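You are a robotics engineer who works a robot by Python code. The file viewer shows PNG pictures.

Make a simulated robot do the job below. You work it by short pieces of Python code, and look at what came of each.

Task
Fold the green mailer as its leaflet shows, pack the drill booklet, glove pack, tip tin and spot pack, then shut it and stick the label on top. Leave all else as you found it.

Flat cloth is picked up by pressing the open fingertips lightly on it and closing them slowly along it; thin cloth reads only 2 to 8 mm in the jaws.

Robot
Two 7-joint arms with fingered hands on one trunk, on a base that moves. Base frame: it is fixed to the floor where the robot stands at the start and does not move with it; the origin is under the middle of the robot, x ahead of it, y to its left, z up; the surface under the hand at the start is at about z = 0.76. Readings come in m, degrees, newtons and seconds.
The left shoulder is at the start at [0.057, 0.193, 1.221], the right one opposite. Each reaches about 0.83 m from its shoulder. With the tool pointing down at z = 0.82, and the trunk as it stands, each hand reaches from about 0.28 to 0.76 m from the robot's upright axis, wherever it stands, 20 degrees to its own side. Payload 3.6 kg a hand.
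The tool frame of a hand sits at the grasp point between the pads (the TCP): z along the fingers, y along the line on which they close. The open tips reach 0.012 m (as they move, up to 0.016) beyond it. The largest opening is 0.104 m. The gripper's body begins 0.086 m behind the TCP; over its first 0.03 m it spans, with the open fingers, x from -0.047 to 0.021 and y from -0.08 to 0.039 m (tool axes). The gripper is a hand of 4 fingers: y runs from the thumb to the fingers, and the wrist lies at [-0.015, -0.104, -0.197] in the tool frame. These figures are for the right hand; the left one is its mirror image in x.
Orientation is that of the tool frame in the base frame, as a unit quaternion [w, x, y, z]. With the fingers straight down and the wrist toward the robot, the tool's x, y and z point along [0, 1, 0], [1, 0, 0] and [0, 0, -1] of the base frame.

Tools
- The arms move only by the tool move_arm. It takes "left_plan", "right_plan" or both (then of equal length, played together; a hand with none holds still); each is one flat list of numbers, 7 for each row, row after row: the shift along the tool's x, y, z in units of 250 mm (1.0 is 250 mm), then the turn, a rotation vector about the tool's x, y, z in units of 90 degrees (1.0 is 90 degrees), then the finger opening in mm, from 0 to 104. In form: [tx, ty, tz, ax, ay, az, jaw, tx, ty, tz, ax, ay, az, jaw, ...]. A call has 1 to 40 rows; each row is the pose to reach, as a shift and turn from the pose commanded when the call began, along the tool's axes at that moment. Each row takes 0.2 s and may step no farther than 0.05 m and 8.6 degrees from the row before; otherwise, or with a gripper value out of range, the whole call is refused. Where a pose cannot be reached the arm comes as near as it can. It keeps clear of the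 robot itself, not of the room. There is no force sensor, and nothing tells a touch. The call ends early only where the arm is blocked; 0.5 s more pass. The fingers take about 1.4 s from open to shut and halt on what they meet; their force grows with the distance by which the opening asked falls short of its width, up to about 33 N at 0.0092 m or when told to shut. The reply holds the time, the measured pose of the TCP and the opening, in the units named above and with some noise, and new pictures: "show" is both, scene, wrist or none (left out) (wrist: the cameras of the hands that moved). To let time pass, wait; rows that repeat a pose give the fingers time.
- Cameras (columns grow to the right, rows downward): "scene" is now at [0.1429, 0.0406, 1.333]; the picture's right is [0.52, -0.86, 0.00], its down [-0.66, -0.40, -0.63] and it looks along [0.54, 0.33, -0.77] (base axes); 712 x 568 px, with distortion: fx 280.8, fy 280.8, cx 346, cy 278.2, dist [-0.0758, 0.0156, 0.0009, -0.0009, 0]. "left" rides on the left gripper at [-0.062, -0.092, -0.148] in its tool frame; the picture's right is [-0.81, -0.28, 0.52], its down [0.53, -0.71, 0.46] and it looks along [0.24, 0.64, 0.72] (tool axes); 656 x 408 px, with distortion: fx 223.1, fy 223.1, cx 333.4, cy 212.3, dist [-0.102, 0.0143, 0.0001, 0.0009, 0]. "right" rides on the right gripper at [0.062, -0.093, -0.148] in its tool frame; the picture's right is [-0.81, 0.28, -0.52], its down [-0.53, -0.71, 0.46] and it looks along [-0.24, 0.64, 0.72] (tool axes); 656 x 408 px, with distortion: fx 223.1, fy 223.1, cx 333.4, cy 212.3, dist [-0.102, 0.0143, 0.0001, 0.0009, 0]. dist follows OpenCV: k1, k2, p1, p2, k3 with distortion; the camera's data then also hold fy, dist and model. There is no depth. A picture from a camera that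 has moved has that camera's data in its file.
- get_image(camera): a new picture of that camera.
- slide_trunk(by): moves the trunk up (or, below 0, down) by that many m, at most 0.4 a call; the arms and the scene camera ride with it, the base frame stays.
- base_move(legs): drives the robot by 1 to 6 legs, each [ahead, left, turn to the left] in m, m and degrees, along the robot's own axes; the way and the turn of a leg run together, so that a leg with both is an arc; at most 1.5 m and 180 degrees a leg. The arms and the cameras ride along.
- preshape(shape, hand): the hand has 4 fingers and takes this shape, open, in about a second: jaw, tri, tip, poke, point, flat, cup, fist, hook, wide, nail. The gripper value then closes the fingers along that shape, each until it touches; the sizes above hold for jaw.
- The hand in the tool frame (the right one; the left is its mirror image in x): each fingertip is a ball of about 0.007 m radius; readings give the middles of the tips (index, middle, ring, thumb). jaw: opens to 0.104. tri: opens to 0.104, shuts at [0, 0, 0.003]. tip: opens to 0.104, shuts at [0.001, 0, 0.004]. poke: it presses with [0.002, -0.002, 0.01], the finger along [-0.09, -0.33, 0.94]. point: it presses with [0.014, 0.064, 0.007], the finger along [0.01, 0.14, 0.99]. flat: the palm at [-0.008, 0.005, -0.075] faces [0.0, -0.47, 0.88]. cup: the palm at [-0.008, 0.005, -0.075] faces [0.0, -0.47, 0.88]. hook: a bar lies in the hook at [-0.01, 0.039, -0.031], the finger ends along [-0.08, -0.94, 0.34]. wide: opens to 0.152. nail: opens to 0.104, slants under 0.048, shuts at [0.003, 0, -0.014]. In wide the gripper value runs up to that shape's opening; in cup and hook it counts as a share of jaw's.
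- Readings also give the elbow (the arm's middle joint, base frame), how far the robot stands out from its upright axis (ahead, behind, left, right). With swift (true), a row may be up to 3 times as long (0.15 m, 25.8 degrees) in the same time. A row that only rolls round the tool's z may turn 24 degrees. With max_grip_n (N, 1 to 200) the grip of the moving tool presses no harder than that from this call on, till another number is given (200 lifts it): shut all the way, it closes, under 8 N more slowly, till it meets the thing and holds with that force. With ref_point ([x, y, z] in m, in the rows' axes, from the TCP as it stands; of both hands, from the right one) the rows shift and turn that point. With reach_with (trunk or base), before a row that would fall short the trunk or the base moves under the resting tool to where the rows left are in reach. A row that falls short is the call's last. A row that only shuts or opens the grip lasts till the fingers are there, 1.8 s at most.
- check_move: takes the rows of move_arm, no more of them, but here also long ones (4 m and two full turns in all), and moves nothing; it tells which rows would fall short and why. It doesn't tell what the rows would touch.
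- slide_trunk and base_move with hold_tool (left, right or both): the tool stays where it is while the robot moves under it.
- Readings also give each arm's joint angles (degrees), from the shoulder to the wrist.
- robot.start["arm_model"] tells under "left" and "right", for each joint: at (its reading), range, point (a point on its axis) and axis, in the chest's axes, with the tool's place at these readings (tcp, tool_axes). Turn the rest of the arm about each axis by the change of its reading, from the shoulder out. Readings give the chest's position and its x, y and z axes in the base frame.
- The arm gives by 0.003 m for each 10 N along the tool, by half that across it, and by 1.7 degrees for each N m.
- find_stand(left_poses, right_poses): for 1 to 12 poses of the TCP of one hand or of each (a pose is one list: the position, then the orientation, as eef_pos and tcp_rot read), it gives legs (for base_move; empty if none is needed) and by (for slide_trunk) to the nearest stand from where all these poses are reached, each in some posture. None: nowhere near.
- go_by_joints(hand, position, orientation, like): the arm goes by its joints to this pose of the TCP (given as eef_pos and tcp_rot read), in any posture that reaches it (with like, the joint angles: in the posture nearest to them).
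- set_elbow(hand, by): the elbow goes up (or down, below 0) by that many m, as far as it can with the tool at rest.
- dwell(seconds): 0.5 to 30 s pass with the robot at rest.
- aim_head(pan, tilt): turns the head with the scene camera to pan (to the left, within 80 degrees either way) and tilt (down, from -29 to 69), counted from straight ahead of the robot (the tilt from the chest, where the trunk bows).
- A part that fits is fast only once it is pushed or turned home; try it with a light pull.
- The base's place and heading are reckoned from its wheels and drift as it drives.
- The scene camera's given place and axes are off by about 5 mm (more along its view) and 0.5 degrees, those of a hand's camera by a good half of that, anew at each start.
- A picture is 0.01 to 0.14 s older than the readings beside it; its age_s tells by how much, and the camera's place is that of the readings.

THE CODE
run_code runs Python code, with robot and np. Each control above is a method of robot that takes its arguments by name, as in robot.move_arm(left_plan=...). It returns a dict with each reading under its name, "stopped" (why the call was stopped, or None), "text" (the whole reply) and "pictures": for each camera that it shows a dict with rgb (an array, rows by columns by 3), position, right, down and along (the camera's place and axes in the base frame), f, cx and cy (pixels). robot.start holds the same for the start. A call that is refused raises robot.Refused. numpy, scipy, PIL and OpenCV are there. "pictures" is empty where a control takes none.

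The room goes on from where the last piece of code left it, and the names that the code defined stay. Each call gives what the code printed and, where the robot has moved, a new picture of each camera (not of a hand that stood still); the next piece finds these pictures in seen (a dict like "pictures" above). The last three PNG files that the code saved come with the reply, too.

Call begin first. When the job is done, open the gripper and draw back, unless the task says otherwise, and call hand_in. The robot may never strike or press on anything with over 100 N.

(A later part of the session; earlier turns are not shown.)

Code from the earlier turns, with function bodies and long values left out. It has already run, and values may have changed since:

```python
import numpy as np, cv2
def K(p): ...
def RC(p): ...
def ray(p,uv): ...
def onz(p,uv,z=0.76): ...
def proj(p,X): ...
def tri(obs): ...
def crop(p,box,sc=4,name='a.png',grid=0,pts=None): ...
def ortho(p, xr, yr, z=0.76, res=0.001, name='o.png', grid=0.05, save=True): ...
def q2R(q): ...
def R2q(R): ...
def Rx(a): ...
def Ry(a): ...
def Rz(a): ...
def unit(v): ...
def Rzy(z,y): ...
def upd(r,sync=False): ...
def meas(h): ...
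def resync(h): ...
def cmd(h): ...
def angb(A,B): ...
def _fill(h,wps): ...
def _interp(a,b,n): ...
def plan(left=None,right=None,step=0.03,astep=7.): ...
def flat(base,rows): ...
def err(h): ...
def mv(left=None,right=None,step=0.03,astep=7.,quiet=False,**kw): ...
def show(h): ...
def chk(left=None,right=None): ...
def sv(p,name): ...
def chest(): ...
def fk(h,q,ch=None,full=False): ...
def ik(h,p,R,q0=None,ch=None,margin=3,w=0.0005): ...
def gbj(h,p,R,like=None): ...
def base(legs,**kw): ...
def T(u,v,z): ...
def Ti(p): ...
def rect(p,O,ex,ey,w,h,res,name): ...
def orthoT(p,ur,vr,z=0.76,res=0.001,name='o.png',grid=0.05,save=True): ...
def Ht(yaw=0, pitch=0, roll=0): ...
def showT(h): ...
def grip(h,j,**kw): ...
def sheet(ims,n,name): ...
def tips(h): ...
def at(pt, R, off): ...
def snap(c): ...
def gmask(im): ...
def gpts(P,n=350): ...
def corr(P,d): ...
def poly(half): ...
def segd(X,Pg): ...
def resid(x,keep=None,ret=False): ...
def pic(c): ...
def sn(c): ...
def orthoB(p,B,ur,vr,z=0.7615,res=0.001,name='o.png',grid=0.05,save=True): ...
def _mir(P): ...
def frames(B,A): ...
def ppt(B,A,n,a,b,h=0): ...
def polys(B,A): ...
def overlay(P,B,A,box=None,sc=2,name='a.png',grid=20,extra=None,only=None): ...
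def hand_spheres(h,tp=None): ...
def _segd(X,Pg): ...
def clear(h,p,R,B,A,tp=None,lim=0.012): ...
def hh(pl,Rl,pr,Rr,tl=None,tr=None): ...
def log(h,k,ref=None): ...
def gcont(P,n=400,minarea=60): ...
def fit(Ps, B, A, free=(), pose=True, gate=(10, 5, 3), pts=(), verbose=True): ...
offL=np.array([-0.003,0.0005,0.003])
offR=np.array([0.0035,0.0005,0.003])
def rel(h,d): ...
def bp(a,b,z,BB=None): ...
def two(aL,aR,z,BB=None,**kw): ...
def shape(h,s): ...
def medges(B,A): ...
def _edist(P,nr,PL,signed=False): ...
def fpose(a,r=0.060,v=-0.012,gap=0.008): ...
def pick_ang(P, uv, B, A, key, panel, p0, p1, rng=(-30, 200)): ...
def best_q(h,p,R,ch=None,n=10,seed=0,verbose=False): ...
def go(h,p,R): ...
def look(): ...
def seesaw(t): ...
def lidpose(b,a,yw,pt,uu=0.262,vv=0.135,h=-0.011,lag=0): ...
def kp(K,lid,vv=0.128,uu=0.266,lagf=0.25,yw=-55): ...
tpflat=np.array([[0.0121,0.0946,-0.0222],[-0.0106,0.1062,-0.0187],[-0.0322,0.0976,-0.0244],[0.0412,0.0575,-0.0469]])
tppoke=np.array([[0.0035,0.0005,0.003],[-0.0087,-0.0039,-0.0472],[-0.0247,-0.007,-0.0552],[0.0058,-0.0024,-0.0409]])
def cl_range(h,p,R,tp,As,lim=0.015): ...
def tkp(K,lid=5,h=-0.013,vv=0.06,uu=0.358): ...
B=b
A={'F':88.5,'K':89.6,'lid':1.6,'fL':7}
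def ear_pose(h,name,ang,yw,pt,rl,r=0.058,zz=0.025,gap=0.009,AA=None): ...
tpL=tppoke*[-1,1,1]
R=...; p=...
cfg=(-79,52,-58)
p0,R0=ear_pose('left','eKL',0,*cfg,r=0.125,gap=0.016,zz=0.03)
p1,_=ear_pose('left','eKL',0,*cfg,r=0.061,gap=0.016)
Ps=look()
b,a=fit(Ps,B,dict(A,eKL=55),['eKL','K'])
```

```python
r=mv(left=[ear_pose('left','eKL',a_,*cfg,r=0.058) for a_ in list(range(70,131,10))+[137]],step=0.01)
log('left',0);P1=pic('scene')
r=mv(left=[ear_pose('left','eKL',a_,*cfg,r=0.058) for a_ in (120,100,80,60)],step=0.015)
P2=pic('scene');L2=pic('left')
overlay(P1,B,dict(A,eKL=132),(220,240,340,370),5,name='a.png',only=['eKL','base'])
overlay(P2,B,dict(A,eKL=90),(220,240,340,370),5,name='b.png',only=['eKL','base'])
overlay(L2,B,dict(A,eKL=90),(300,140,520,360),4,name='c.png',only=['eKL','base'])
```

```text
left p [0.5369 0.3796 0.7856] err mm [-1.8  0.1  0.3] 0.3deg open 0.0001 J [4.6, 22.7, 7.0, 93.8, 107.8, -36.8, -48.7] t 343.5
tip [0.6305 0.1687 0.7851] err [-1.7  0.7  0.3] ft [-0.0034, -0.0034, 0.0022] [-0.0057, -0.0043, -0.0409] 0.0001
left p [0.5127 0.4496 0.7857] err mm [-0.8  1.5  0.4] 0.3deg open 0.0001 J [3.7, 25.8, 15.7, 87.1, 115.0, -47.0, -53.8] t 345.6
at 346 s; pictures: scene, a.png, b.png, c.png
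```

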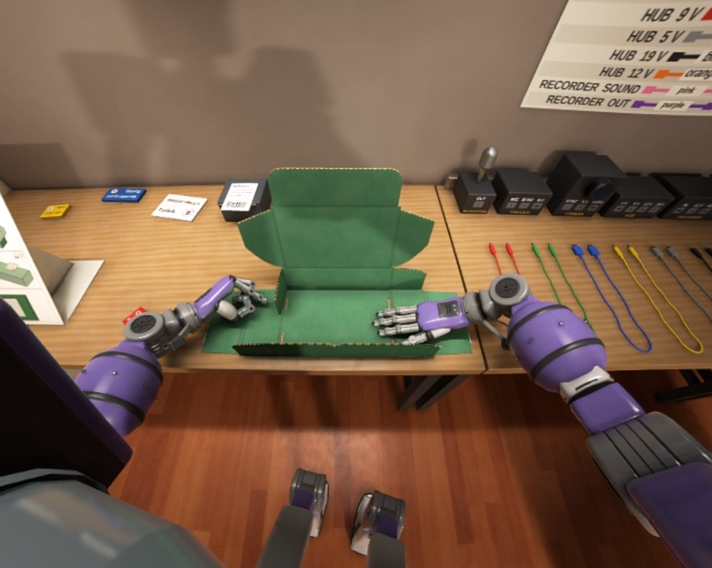

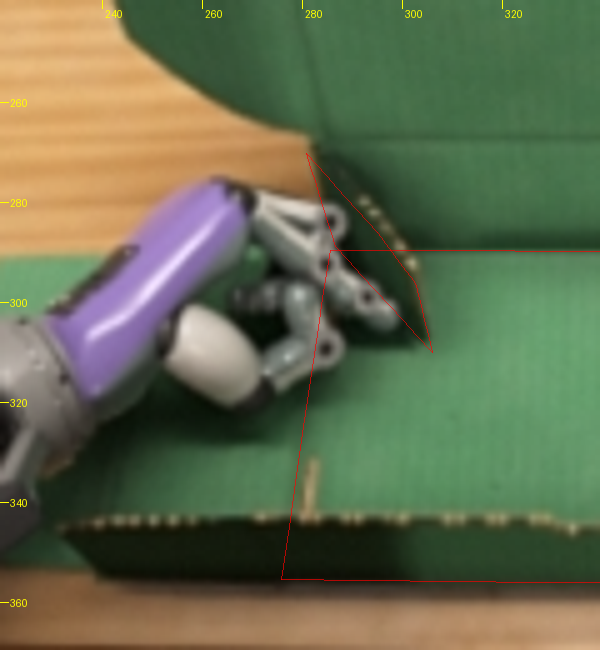

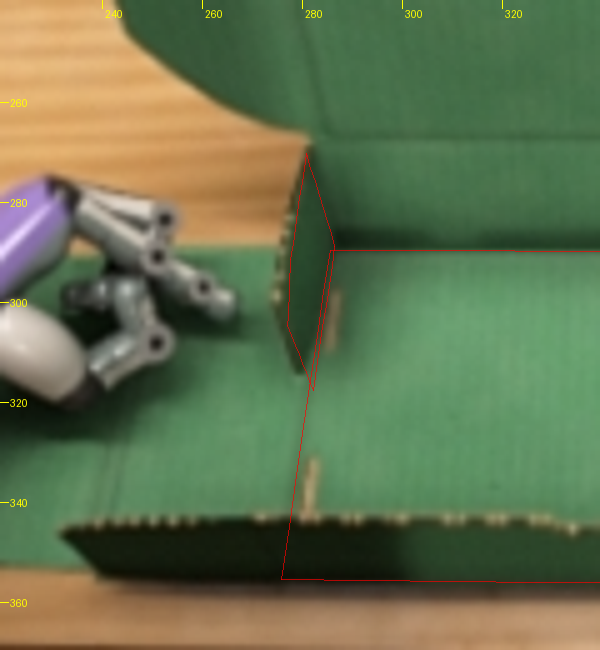

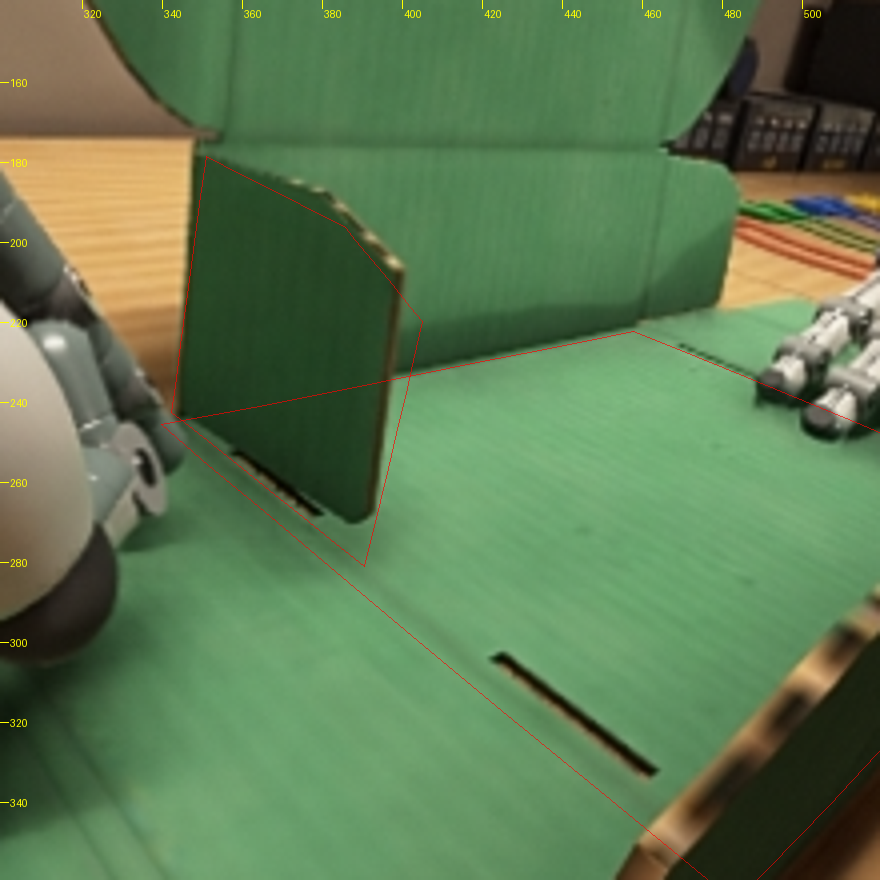

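```python
A.update(eKL=87,K=85.5,lid=0)
def fe(h,a_,**k): return ear_pose(h,'eF'+h[0].upper(),a_,np.interp(a_,[0,135],[-30,-68]),42,0,**k)
p0,R0=fe('left',0,gap=0.03)
r=mv(left=[(rel('left',(0,0.03,0.02)),None),(rel('left',(0,0.05,0.12)),None)])
go('left',p0+T(-0.01,0.02,0.11),R0)
r=mv(left=[(p0,R0)],step=0.02)
if not r.get('bad'):
    r=mv(left=[fe('left',a_,r=0.059) for a_ in list(range(0,131,10))+[139]],step=0.01)
    log('left',0);P1=pic('scene')
    r=mv(left=[fe('left',a_,r=0.059) for a_ in (120,100,80,60)],step=0.015)
    P2=pic('scene');L2=pic('left')
    overlay(P1,B,dict(A,eFL=132),(220,240,340,370),5,name='a.png',only=['eKL','eFL','base','F'])
    overlay(P2,B,dict(A,eFL=90),(220,240,340,370),5,name='b.png',only=['eKL','eFL','base','F'])
```

```text
left p [0.496  0.4959 0.9064] err mm [-0.3  0.8  1.1] 0.1deg open 0.0001 J [-7.8, 39.0, 26.9, 104.5, 118.2, -44.0, -35.5] t 347.4
left p [0.3483 0.4296 0.8962] err mm [-1.2 -0.9 -0.2] 0.2deg open 0.0001 J [-51.3, 24.0, 25.0, 133.5, -12.8, 20.6, 41.9] t 350.6
left p [0.3646 0.4149 0.7869] err mm [-1.1 -0.2  0.5] 0.3deg open 0.0001 J [-33.7, 20.0, 11.8, 112.0, -18.2, 27.3, 35.9] t 352.2
left p [0.4728 0.3519 0.7886] err mm [0.1 0.5 0.2] 0.3deg open 0.0001 J [2.3, 51.5, -18.9, 97.9, -24.5, 35.3, 54.2] t 358.6
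tip [0.564  0.1647 0.787 ] err [0.3 0.4 0.2] ft [-0.0021, 0.0009, 0.003] [-0.0063, -0.0025, -0.0408] 0.0001
left p [0.4457 0.4219 0.7902] err mm [-0.1 -1.   1.8] 0.2deg open 0.0001 J [-17.6, 42.1, 2.0, 103.2, -17.8, 28.7, 46.8] t 360.6
at 361 s; pictures: scene, left, a.png, b.png
```

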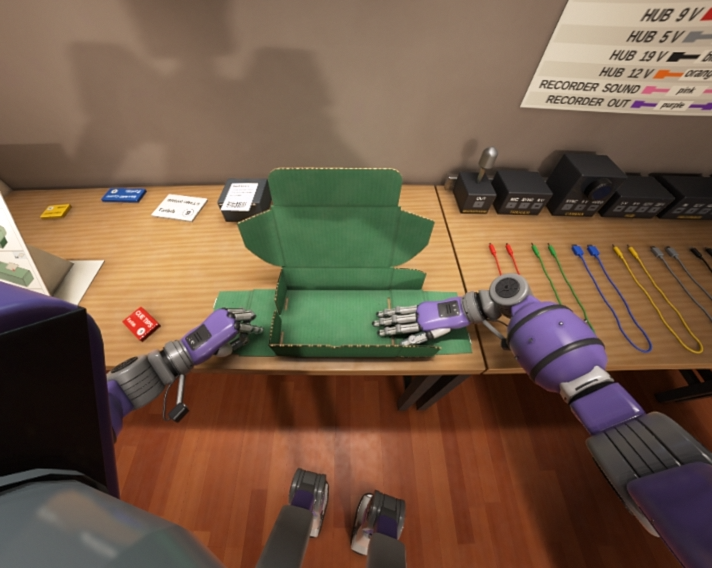

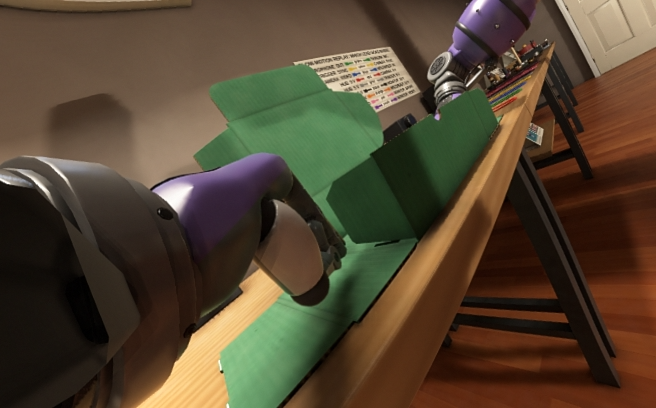

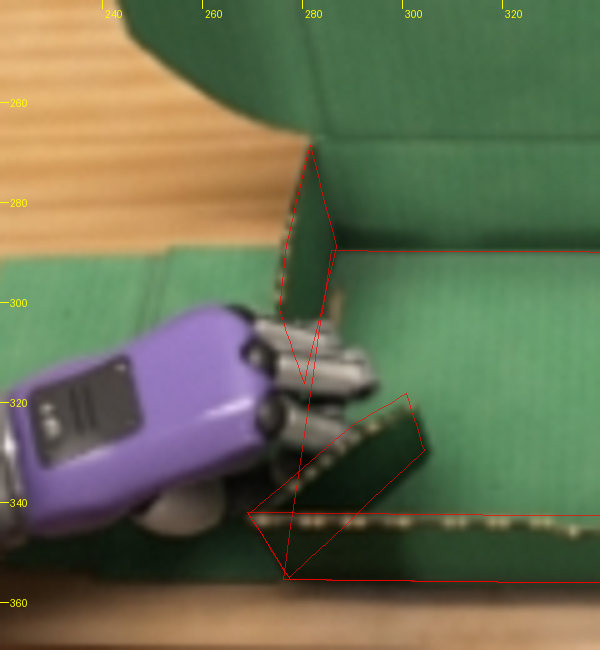

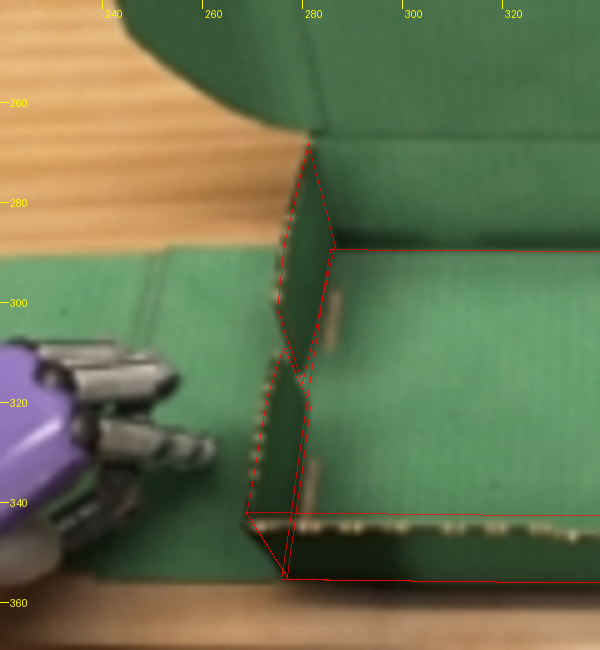

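```python
A.update(eFL=90,F=85)
r=mv(left=[(rel('left',(0,0.03,0.02)),None),(rel('left',(0.02,0.06,0.12)),None)])
r=mv(right=[(rel('right',(0,0,0.025)),None)],step=0.008)
r=mv(right=[(rel('right',(0,-0.06,0.13)),None)])
shape('right','poke')
r=base([[0,0,18]])
upd(robot.aim_head(pan=-4,tilt=55))
Ps=look();B,A=fit(Ps,B,A,['K','lid','F'])
```

```text
left p [0.4431 0.4858 0.9094] err mm [-0.8 -0.3  1. ] 0.1deg open 0.0001 J [-39.4, 54.1, 29.2, 116.3, -9.6, 28.0, 57.9] t 362.3
right p [0.578  0.0986 0.7434] err mm [-0.6  0.9  1.3] 0.7deg open 0.0958 J [54.2, 27.8, -45.3, 71.8, 89.4, -72.5, -87.2] t 363.5
right p [0.5989 0.0427 0.8707] err mm [-0.3  1.4 -1.4] 0.2deg open 0.0958 J [60.1, 39.0, -38.6, 86.9, 96.0, -84.1, -75.1] t 364.9
None [0.1361, 0.1303, 23.4] [0.548, 0.26, 0.543, 0.453]
B [0.6009, 0.0762, -0.422] A {'F': 84.6, 'K': 85.2, 'lid': -0.4, 'fL': 7.0, 'eKL': 87.0, 'eFL': 90.0} n [312, 359, 362] med 0.72
at 369 s; pictures: scene, right, left
```

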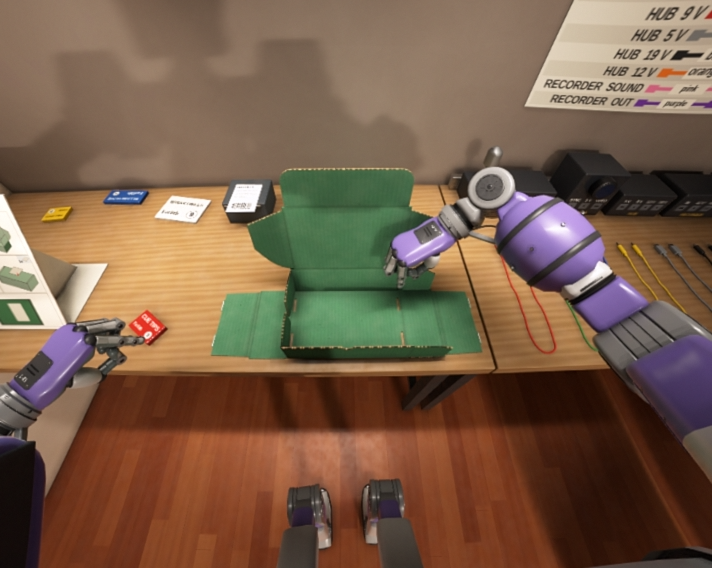

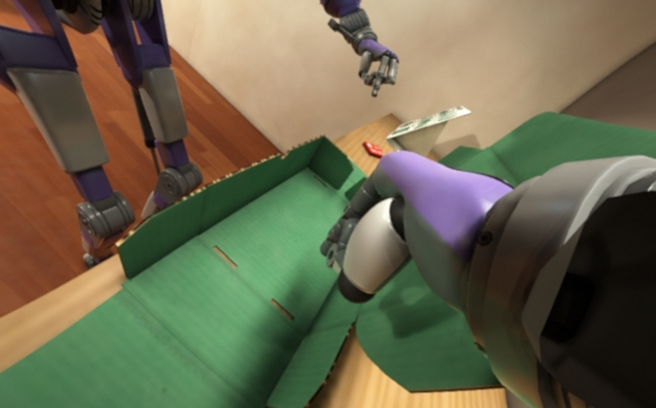

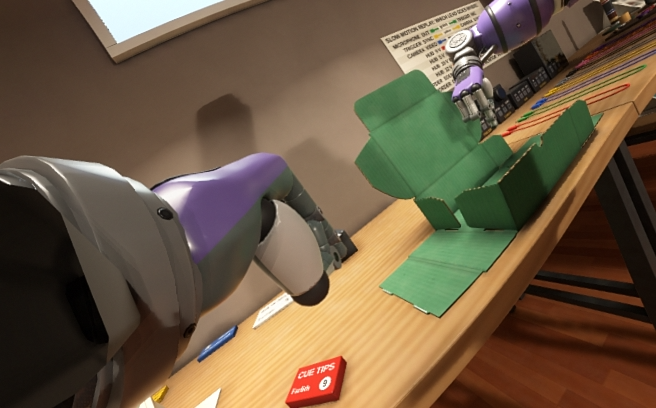

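```python
print(Ti(cmd('right')[0]),clear('right',*cmd('right')[:2],B,A,lim=0.05))
r=mv(right=[(rel('right',(-0.03,-0.06,0.02)),None),(T(0.60,-0.20,0.90),Ht(79,52,58))])
RH=Ht(-45,24);ph=at(bp(0.0,0.01,0.7625),RH,offL)
print(clear('left',ph,RH,B,A,tpL,lim=0.02))
for ang in (0,60,110,137):
    p,R=ear_pose('right','eKR',ang,*cfg);print(ang,clear('right',p,R,B,dict(A,eKR=ang),tppoke,lim=0.008),hh(ph,RH,p,R,tpL,tppoke))
    p,R=fe('right',ang);print(ang,clear('right',p,R,B,dict(A,eKR=88,eFR=ang),tppoke,lim=0.008),hh(ph,RH,p,R,tpL,tppoke))
r=mv(left=[(T(0.50,0.28,0.93),Ht(-45,35))])
go('left',ph+[0,0,0.14],RH)
r=mv(left=[(ph+[0,0,0.015],RH)],step=0.025);r=mv(left=[(ph,RH)],step=0.004);log('left',0)
```

```text
[ 0.6308 -0.0313  0.8708] {'f1-lid': 44, 'f2p-lid': 33, 'f2-lid': 28, 'thp-lid': 45, 'palm-lid': 18, 'f2p-tuck': 49, 'palm-tuck': 27, 'f1-fR': 44, 'f2p-fR': 43, 'f2-fR': 28, 'thp-fR': 38, 'th-fR': 47, 'palm-fR': 9, 'flange-fR': 16, 'wrist-fR': 44}
right p [0.6313 0.0174 0.901 ] err mm [-0.9 -1.   1. ] 0.4deg open 0.0003 J [-2.5, 54.7, 9.9, 97.4, 139.3, -42.3, -51.2] t 372.8
{'f0-base': -7, 'thp-F': 16, 'palm-F': 10, 'flange-F': 4, 'palm-eFL': 12, 'flange-eFL': 5, 'f0-table': -4}
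0 {'f0p-eKR': 4, 'f0-eKR': 0, 'th-eKR': 4} (192, 'f1p', 'f0')
0 {'f0-eFR': 0} (194, 'f0p', 'f0')
60 {'f0-eKR': 0} (158, 'f1p', 'f0')
60 {'f0-eFR': 0} (157, 'f0p', 'f0')
110 {'f0-eKR': 0} (109, 'f1p', 'f0')
110 {'f0-eFR': 0} (107, 'f0p', 'f0')
137 {'f0-eKR': 0, 'f1p-eKR': 7} (88, 'f1p', 'f0')
137 {'f0p-eFR': 4, 'f0-eFR': 0} (87, 'f0p', 'f0')
left p [0.3725 0.4356 0.9287] err mm [-0.8  0.8 -1.3] 0.2deg open 0.0001 J [-34.9, 73.9, 17.3, 133.5, -10.3, 8.3, 60.6] t 374.5
left p [0.5356 0.2908 0.9042] err mm [ 1.1 -0.1 -0.8] 0.1deg open 0.0001 J [41.5, 36.2, -45.5, 125.6, 28.4, -47.5, 13.1] t 377.4
left p [0.5361 0.2928 0.7784] err mm [ 1.6  1.9 -1.6] 0.2deg open 0.0001 J [35.2, 33.0, -50.9, 105.4, 25.1, -25.8, 5.6] t 378.9
left p [0.5352 0.2915 0.7716] err mm [0.7 0.6 6.6] 0.8deg open 0.0001 J [35.1, 32.5, -51.5, 103.6, 25.1, -23.7, 5.0] t 380.1
tip [0.6014 0.0876 0.7685] err [0.9 0.3 6.6] ft [-0.0025, -0.0008, 0.0031] [-0.0063, -0.0025, -0.0408] 0.0001
at 380 s; pictures: scene, right, left
```

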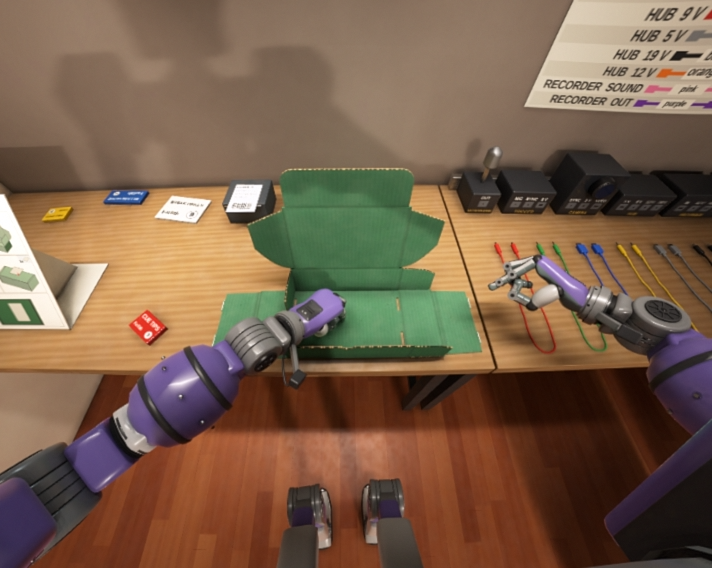

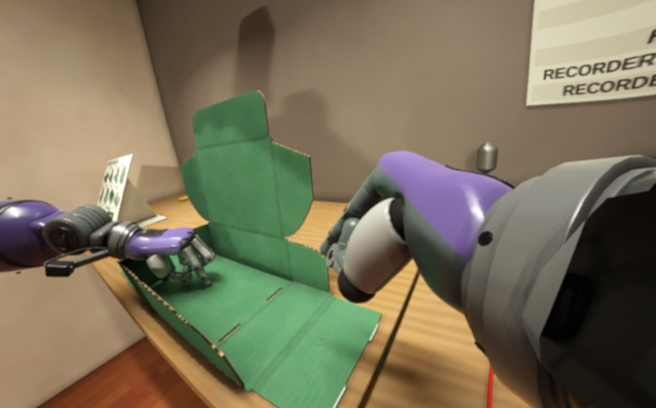

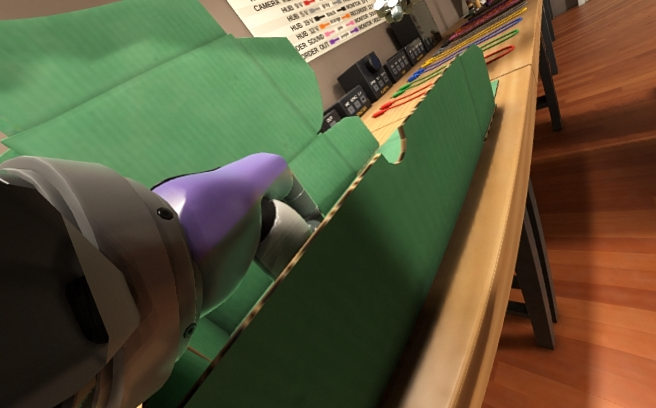

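```python
p0,R0=ear_pose('right','eKR',0,*cfg,r=0.125,gap=0.016,zz=0.03)
p1,_=ear_pose('right','eKR',0,*cfg,r=0.061,gap=0.016)
r=mv(right=[(p0+[0,0,0.06],R0),(p0,R0)])
r=mv(right=[(p1,R0)],step=0.015)
if not r.get('bad'):
    r=mv(right=[ear_pose('right','eKR',a_,*cfg,r=0.059) for a_ in list(range(0,131,10))+[140]],step=0.01)
    log('right',0);P1=pic('scene')
    r=mv(right=[ear_pose('right','eKR',a_,*cfg,r=0.058) for a_ in (120,100,80,60)],step=0.015)
    Ps=look();b,a=fit(Ps,B,dict(A,eKR=90),['K','lid','F'])
    overlay(P1,B,dict(A,eKR=132),(350,240,470,370),5,name='a.png',only=['eKR','base'])
    overlay(Ps[0],b,dict(a,eKR=90),(350,240,470,370),5,name='b.png',only=['eKR','base'])
```

```text
right p [0.7183 0.0762 0.79  ] err mm [0.2 1.4 1.8] 0.4deg open 0.0003 J [34.5, 38.1, -12.3, 57.5, 131.5, -53.2, -63.1] t 381.7
right p [0.6953 0.1348 0.7836] err mm [-0.9 -0.1  0.4] 0.2deg open 0.0003 J [31.8, 34.2, -14.6, 66.6, 127.0, -43.9, -59.4] t 383.3
right p [0.6052 0.209  0.7883] err mm [-0.1 -0.   0. ] 0.4deg open 0.0003 J [20.5, 34.2, -22.5, 89.7, 121.9, -23.9, -53.3] t 389.5
tip [ 0.6394 -0.0088  0.7879] err [-0.1  0.   0. ] ft [0.0018, -0.0004, 0.0024] [0.0062, -0.0019, -0.0406] 0.0003
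right p [0.6307 0.1374 0.7878] err mm [ 0.6  0.4 -0.5] 0.4deg open 0.0003 J [17.7, 36.5, -12.2, 83.8, 126.9, -36.1, -57.9] t 391.6
B [0.602, 0.0739, 0.1389] A {'F': 85.1, 'K': 80.4, 'lid': 0.9, 'fL': 7.0, 'eKL': 87.0, 'eFL': 90.0, 'eKR': 90.0} n [323, 279, 254] med 0.48
at 392 s; pictures: scene, right, a.png, b.png
```

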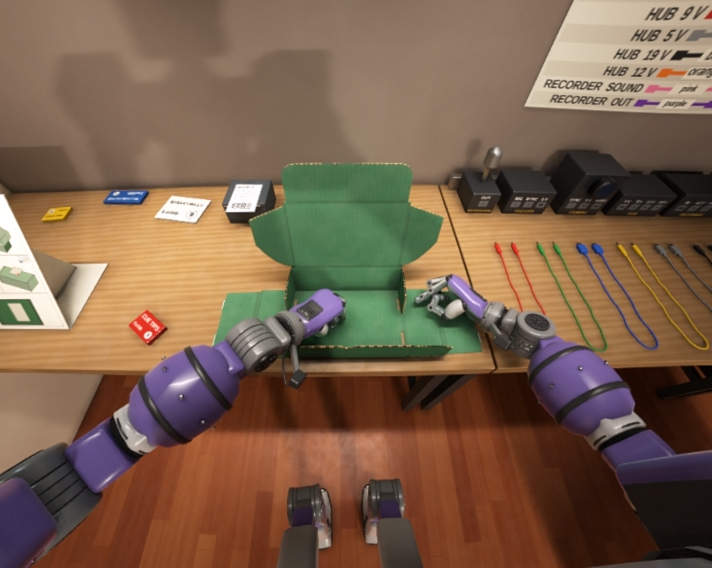

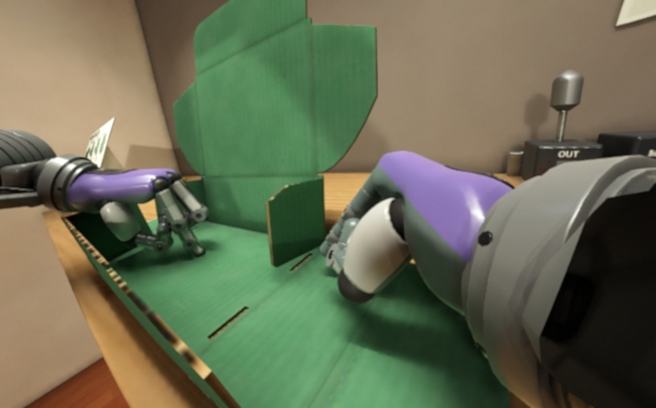

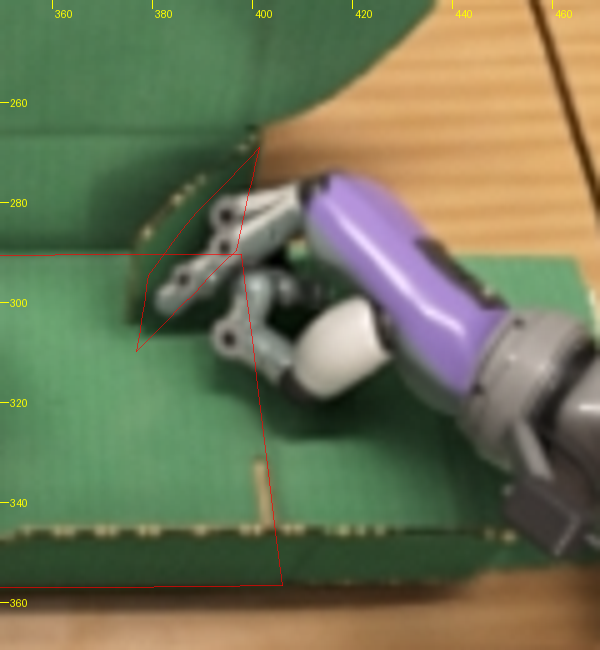

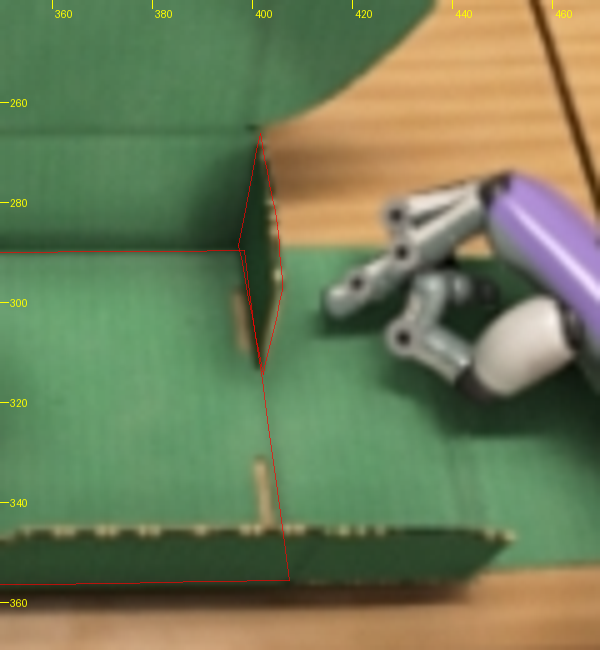

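```python
B=b;A=dict(a,eKR=91)
p0,R0=fe('right',0,gap=0.03)
r=mv(right=[(rel('right',(0,-0.03,0.02)),None),(rel('right',(0,-0.05,0.12)),None)])
go('right',p0+T(-0.01,-0.02,0.11),R0)
r=mv(right=[(p0,R0)],step=0.02)
if not r.get('bad'):
    r=mv(right=[fe('right',a_,r=0.059) for a_ in list(range(0,131,10))+[139]],step=0.01)
    log('right',0)
    r=mv(right=[fe('right',a_,r=0.059) for a_ in (120,100,80,60)],step=0.015)
    r=mv(right=[(rel('right',(0,-0.03,0.02)),None),(rel('right',(0.0,-0.06,0.10)),None)])
    Ps=look();b,a=fit(Ps,B,dict(A,eFR=90),['K','lid','F'])
    overlay(Ps[0],b,a,(200,220,500,380),4,name='b.png')
```

```text
right p [0.6481 0.0899 0.9081] err mm [ 0.8 -0.1 -0.2] 0.3deg open 0.0003 J [10.6, 56.0, -5.2, 101.7, 133.0, -30.4, -43.0] t 393.6
right p [0.4947 0.0401 0.8952] err mm [ 0.7 -1.1  0.7] 0.2deg open 0.0003 J [-40.8, 40.1, 15.4, 133.5, -9.8, 12.2, 40.5] t 396.9
right p [0.4974 0.0625 0.7834] err mm [ 0.8 -0.9 -1.1] 0.3deg open 0.0003 J [-23.1, 32.6, -1.3, 111.5, -13.9, 20.8, 33.4] t 398.6
right p [0.536  0.1812 0.7907] err mm [ 0.  -0.5 -0.3] 0.2deg open 0.0003 J [27.3, 52.2, -44.1, 94.6, -25.5, 33.6, 58.3] t 405.1
tip [ 0.5655 -0.0083  0.7901] err [-0.1 -0.5 -0.3] ft [0.0022, 0.0035, 0.004] [0.0062, -0.0019, -0.0406] 0.0003
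right p [0.5622 0.1098 0.7918] err mm [0.1 0.  0.7] 0.3deg open 0.0003 J [3.0, 51.2, -20.8, 101.3, -13.0, 24.0, 45.9] t 407.1
right p [0.5822 0.053  0.8912] err mm [-0.6 -0.4  0.1] 0.3deg open 0.0003 J [-17.6, 65.4, 3.7, 113.7, -5.7, 24.8, 52.9] t 408.4
B [0.6029, 0.0744, 0.2375] A {'F': 84.6, 'K': 82.2, 'lid': -1.4, 'fL': 7.0, 'eKL': 87.0, 'eFL': 90.0, 'eKR': 91.0, 'eFR': 90.0} n [332, 273, 372] med 0.65
at 408 s; pictures: scene, right, b.png
```

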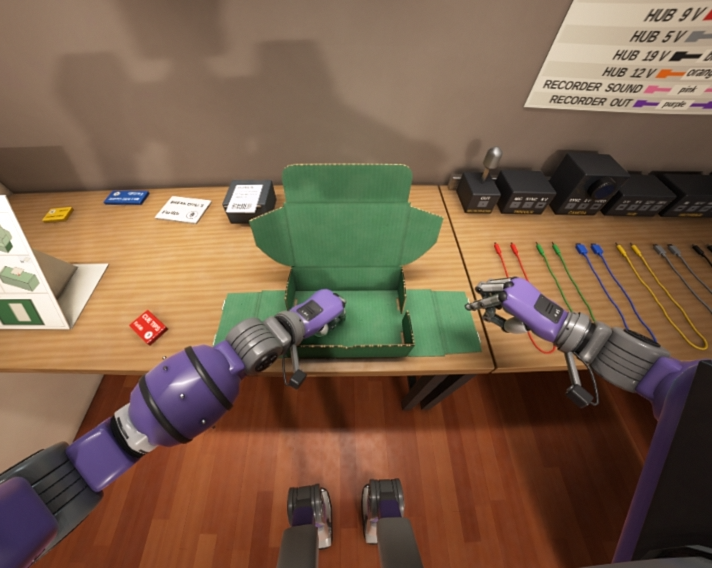

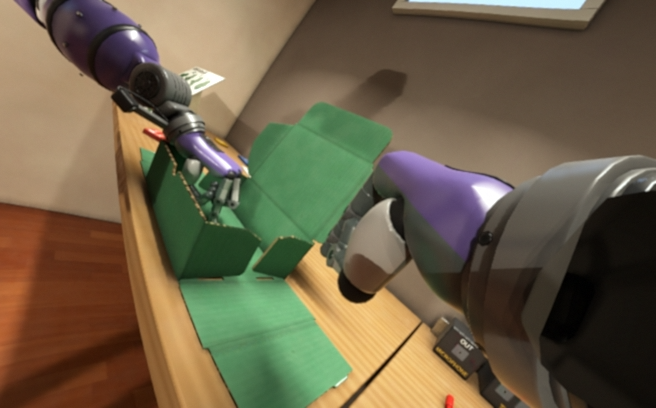

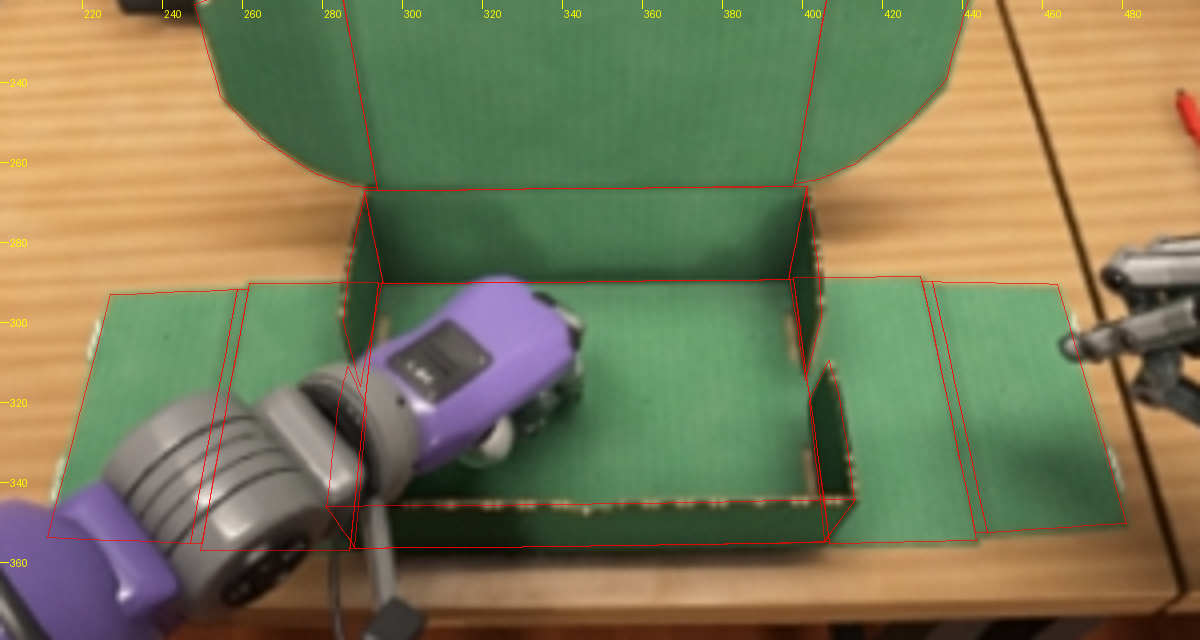

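```python
B=b;A=a
r=mv(left=[(rel('left',(0,0,0.012)),None)],step=0.004)
r=mv(left=[(rel('left',(0,0,0.12)),None),(T(0.58,0.30,0.92),Ht(-25,20))])
RLp=Ht(-25,18);RRp=Ht(25,18)
pl=at(bp(0.09,0.252,0.765),RLp,offL);pr=at(bp(0.09,-0.252,0.765),RRp,offR)
print(clear('left',pl,RLp,B,A,tpL,0.025),clear('right',pr,RRp,B,A,tppoke,0.025))
go('left',pl+T(-0.02,0.01,0.10),RLp);go('right',pr+T(-0.02,-0.01,0.10),RRp)
two((0.092,0.252),(0.092,-0.252),0.79);two((0.092,0.252),(0.092,-0.252),0.7655,step=0.005)
Bn=[0.531,B[1],0]
two((0.0825,0.252),(0.0825,-0.252),0.7655,Bn,step=0.005)
two((0.087,0.255),(0.087,-0.255),0.77,Bn,step=0.005,quiet=True)
two((0.07,0.28),(0.07,-0.28),0.88,Bn)
Ps=look();B,A=fit(Ps,Bn,A,['K','lid','F'])
```

```text
left p [0.5343 0.2922 0.7771] err mm [-0.2  1.3  0.1] 0.2deg open 0.0001 J [34.9, 32.9, -51.0, 105.0, 25.0, -25.5, 5.5] t 409.5
left p [0.4437 0.4818 0.9215] err mm [2.1 0.7 1.5] 0.3deg open 0.0001 J [12.8, 68.8, -14.7, 133.8, 31.9, -34.2, 31.1] t 412.4
{'f0-iL': 4, 'f0-table': -1} {'f0-iR': 4, 'f0-table': -1}
left p [0.5129 0.5509 0.8674] err mm [-1.2  0.6 -0.3] 0.4deg open 0.0001 J [26.5, 37.0, -4.4, 107.8, 52.9, -51.6, -17.1] t 414.0
right p [0.6985 0.0538 0.8676] err mm [-0.2  1.5 -0.1] 0.2deg open 0.0003 J [16.3, 39.2, 6.1, 110.9, 54.4, -49.6, -16.5] t 416.2
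left p [0.5363 0.5484 0.7954] err mm [-1.9 -0.   2.7] 0.3deg open 0.0001 J [29.3, 31.8, -10.7, 93.7, 53.5, -42.0, -26.3] t 417.4
right p [0.7189 0.0689 0.7907] err mm [ 3.  -0.4 -2. ] 0.4deg open 0.0003 J [21.2, 34.4, -2.1, 95.9, 55.4, -40.0, -26.2] t 417.4
left p [0.5383 0.5483 0.77  ] err mm [ 0.1 -0.1  1.8] 0.2deg open 0.0001 J [29.6, 30.8, -12.2, 88.6, 56.1, -38.1, -30.9] t 418.9
right p [0.7168 0.0698 0.7697] err mm [0.9 0.5 1.5] 0.2deg open 0.0003 J [21.4, 33.6, -3.6, 91.9, 57.5, -36.6, -30.1] t 418.9
left p [0.4618 0.5211 0.7684] err mm [-1.   0.6  0.2] 0.2deg open 0.0001 J [12.7, 34.1, -5.9, 103.9, 53.9, -36.1, -27.3] t 422.8
right p [0.6406 0.04   0.7683] err mm [ 1.9 -0.6  0.1] 0.3deg open 0.0003 J [3.5, 34.5, 3.4, 106.4, 55.9, -33.7, -27.6] t 422.8
left p [0.4411 0.5445 0.8806] err mm [-0.4  2.  -2.1] 0.3deg open 0.0001 J [9.3, 43.3, 6.2, 120.3, 57.4, -48.8, -15.4] t 424.9
right p [0.6366 0.0116 0.8829] err mm [0.1 1.6 0.2] 0.2deg open 0.0003 J [-3.3, 42.4, 18.7, 123.3, 59.3, -46.3, -15.6] t 424.9
B [0.5301, 0.0734, 0.5407] A {'F': 75.4, 'K': 81.5, 'lid': 0.5, 'fL': 7.0, 'eKL': 87.0, 'eFL': 90.0, 'eKR': 91.0, 'eFR': 90.0} n [341, 387, 304] med 0.61
at 425 s; pictures: scene, right, left
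```

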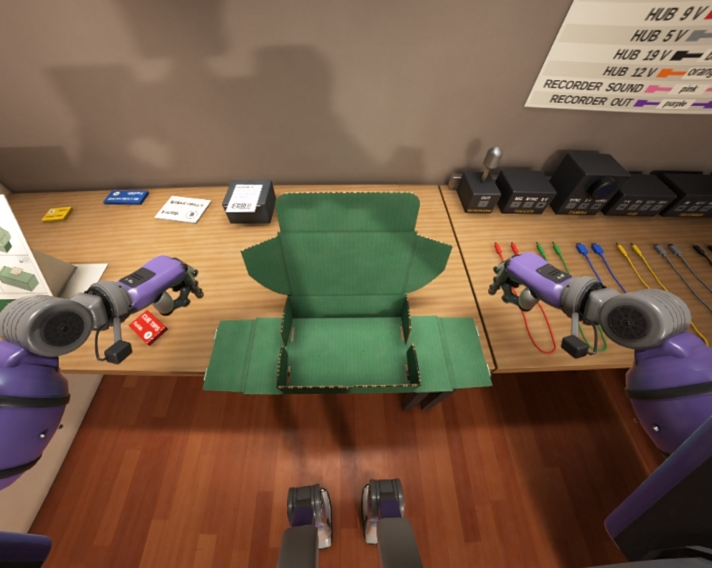

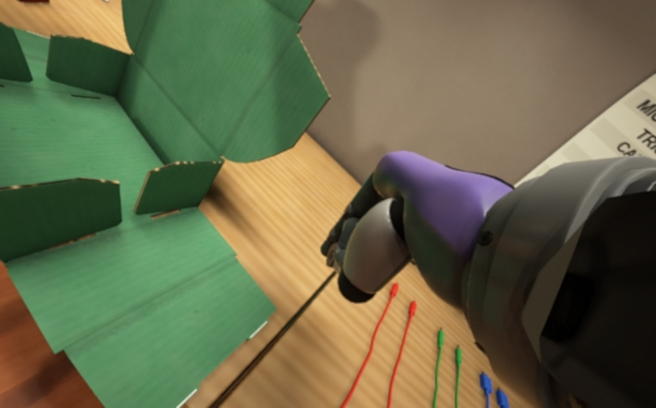

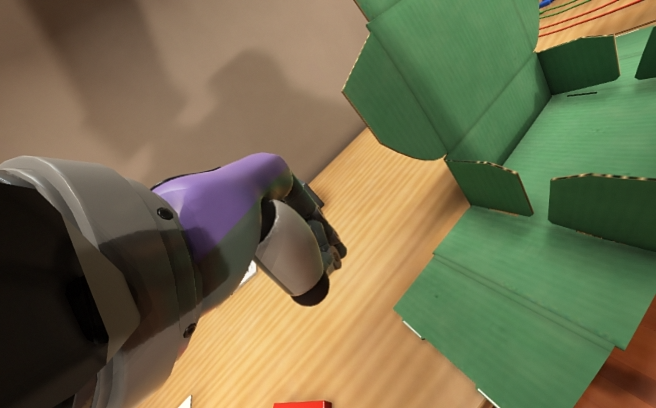

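```python
A['F']=84.6
r=base([[-0.11,0.005,-3]])
upd(robot.aim_head(pan=0,tilt=55))
Ps=look();B,A=fit(Ps,B,A,['K','lid'])
def sideA(sd,o,phi,AA=None):
    a_=dict(A if AA is None else AA);a_['o'+sd]=o;a_['s'+sd]=phi/2;a_['i'+sd]=phi/2;return a_
def sp(h,o,phi,uu=-0.054,bb=0.255,gap=0.010,yw=28,pt=88):
    sd=h[0].upper();sg=1 if h=='left' else -1
    R=Ht(-yw*sg+B[2],pt,-90*sg)
    return at(ppt(B,sideA(sd,o,phi),'i'+sd,uu,bb*sg,-gap),R,offL if h=='left' else offR),R
RH=Ht(-45,24);ph=at(bp(0.015,0.0,0.7625),RH,offL)
print(clear('left',ph,RH,B,A,tpL,lim=0.012))
for o,phi in ((0,0),(20,2),(45,4),(70,4),(90,5),(90,30),(90,55)):
    p,R=sp('right',o,phi);q=best_q('right',p,R,n=4)
    print(o,phi,Ti(p),clear('right',p,R,B,sideA('R',o,phi),tppoke,lim=0.008),hh(ph,RH,p,R,tpL,tppoke),None if q is None else np.round(q))
```

```text
None [0.0359, 0.0921, 20.6] [0.482, 0.26, 0.483, 0.483]
B [0.5317, 0.0743, 0.3903] A {'F': 84.6, 'K': 81.6, 'lid': 0.2, 'fL': 7.0, 'eKL': 87.0, 'eFL': 90.0, 'eKR': 91.0, 'eFR': 90.0} n [299, 329, 341] med 0.48
{'f0-base': -7, 'flange-F': 11, 'flange-eFL': 8, 'f0-table': -4}
0 0 [ 0.4765 -0.1821  0.7469] {'f0p-iR': 1, 'f0-iR': -2, 'f0-table': -16} (249, 'f0', 'f0') [  4.  25. -22.  77.  58.  45.  59.]
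20 2 [ 0.4764 -0.1774  0.7935] {'f0-iR': 1} (242, 'f0p', 'f0') [ -3.  26. -16.  92.  64.  38.  49.]
45 4 [ 0.4762 -0.1493  0.8442] {'f0-iR': 1} (213, 'f0p', 'f0') [ -6.  26. -16. 106.  77.  36.  32.]
70 4 [ 0.4759 -0.1033  0.8769] {'f0-iR': 1} (170, 'f0p', 'f0') [ -6.  23. -20. 114.  86.  38.  16.]
90 5 [ 0.4756 -0.0584  0.8871] {'f0-iR': 1} (131, 'f0p', 'f0') [ -5.  17. -24. 115.  86.  38.   8.]
90 30 [ 0.4755 -0.0373  0.8852] {'f0-iR': 1} (112, 'f0p', 'f0') [ -9.   0. -15. 114.  68.  23.  14.]
90 55 [ 0.4753 -0.0189  0.8749] {'f2-F': 7, 'f0-iR': 1} (94, 'f0p', 'f0') [ -7.   3. -20. 111.  70.  30.  13.]
at 427 s; pictures: scene, right, left
```

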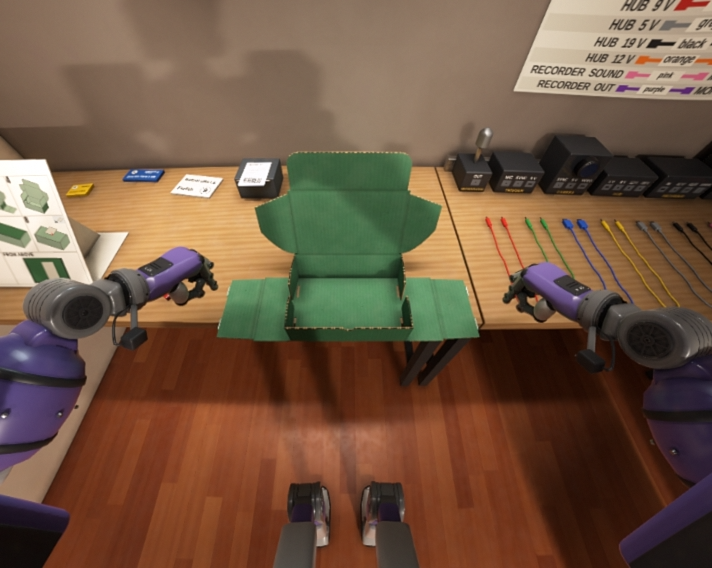

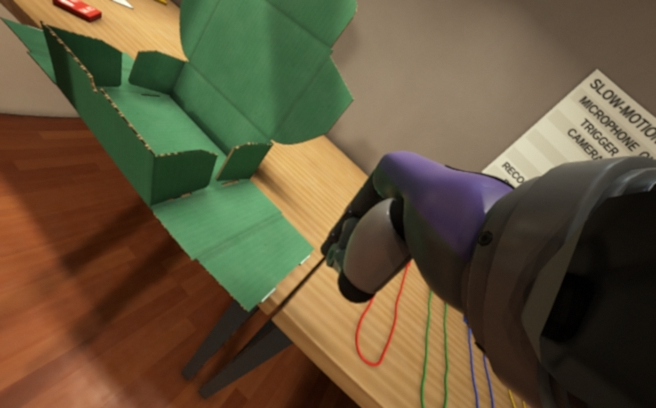

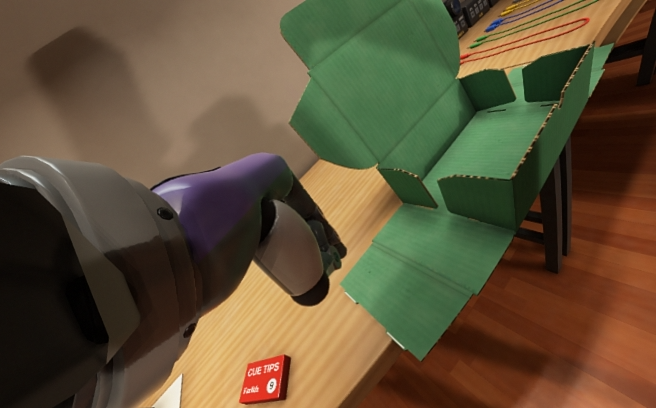

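```python
S=pic('scene');orthoT(S,(0.42,0.56),(-0.3,0.5),z=0.7587,res=0.0007,grid=0.02)
r=mv(left=[(T(0.50,0.26,0.93),Ht(-40,24)),(ph+[0,0,0.13],RH)])
r=mv(left=[(ph+[0,0,0.015],RH)],step=0.025);r=mv(left=[(ph,RH)],step=0.004);log('left',0)
p0,R0=sp('right',0,0,uu=-0.115,bb=0.28,gap=0.017)
r=mv(right=[(T(0.45,-0.22,0.88),Ht(26,50,40))])
go('right',p0+T(0,0,0.10),R0)
r=mv(right=[(p0,R0)],step=0.02)
r=mv(right=[sp('right',0,0,uu=-0.059,gap=0.017)],step=0.01)
log('right',0)
```

```text
left p [0.4891 0.2607 0.8955] err mm [ 1.5 -0.5  0.5] 0.3deg open 0.0001 J [34.5, 17.9, -26.2, 115.4, 34.5, -56.2, -11.3] t 430.1
left p [0.4898 0.2611 0.7788] err mm [ 2.2 -0.1 -1.2] 0.3deg open 0.0001 J [30.7, 18.5, -31.4, 97.1, 39.9, -35.2, -23.1] t 432.2
left p [0.4909 0.2596 0.7716] err mm [ 3.3 -1.6  6.6] 0.6deg open 0.0001 J [30.7, 18.7, -32.3, 95.2, 41.4, -32.7, -24.6] t 433.5
tip [0.5498 0.0735 0.7687] err [ 2.6 -2.6  6.6] ft [-0.0014, -0.0004, 0.003] [-0.0061, -0.0035, -0.0404] 0.0001
right p [ 0.5    -0.0508  0.8799] err mm [ 1.8  1.2 -0.1] 0.4deg open 0.0003 J [-15.9, 15.4, 20.7, 123.0, 76.5, -13.2, -23.0] t 436.1
right p [ 0.461  -0.0517  0.839 ] err mm [-0.6  0.3 -0.9] 0.2deg open 0.0003 J [-18.1, 33.3, -10.6, 106.4, 68.8, 40.8, 48.5] t 437.9
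right p [ 0.4619 -0.0533  0.7409] err mm [ 0.3 -1.3  1. ] 0.2deg open 0.0003 J [-3.6, 29.2, -22.4, 78.1, 56.9, 51.7, 64.6] t 439.4
right p [ 0.5055 -0.009   0.7395] err mm [ 0.2  0.  -0.4] 0.1deg open 0.0003 J [3.9, 24.9, -22.4, 75.9, 57.6, 46.0, 60.3] t 441.4
tip [ 0.4736 -0.1798  0.7417] err [ 0.2 -0.  -0.4] ft [0.0023, -0.0011, 0.0028] [0.0062, -0.0019, -0.0406] 0.0003
at 441 s; pictures: scene, right, left, o.png
```

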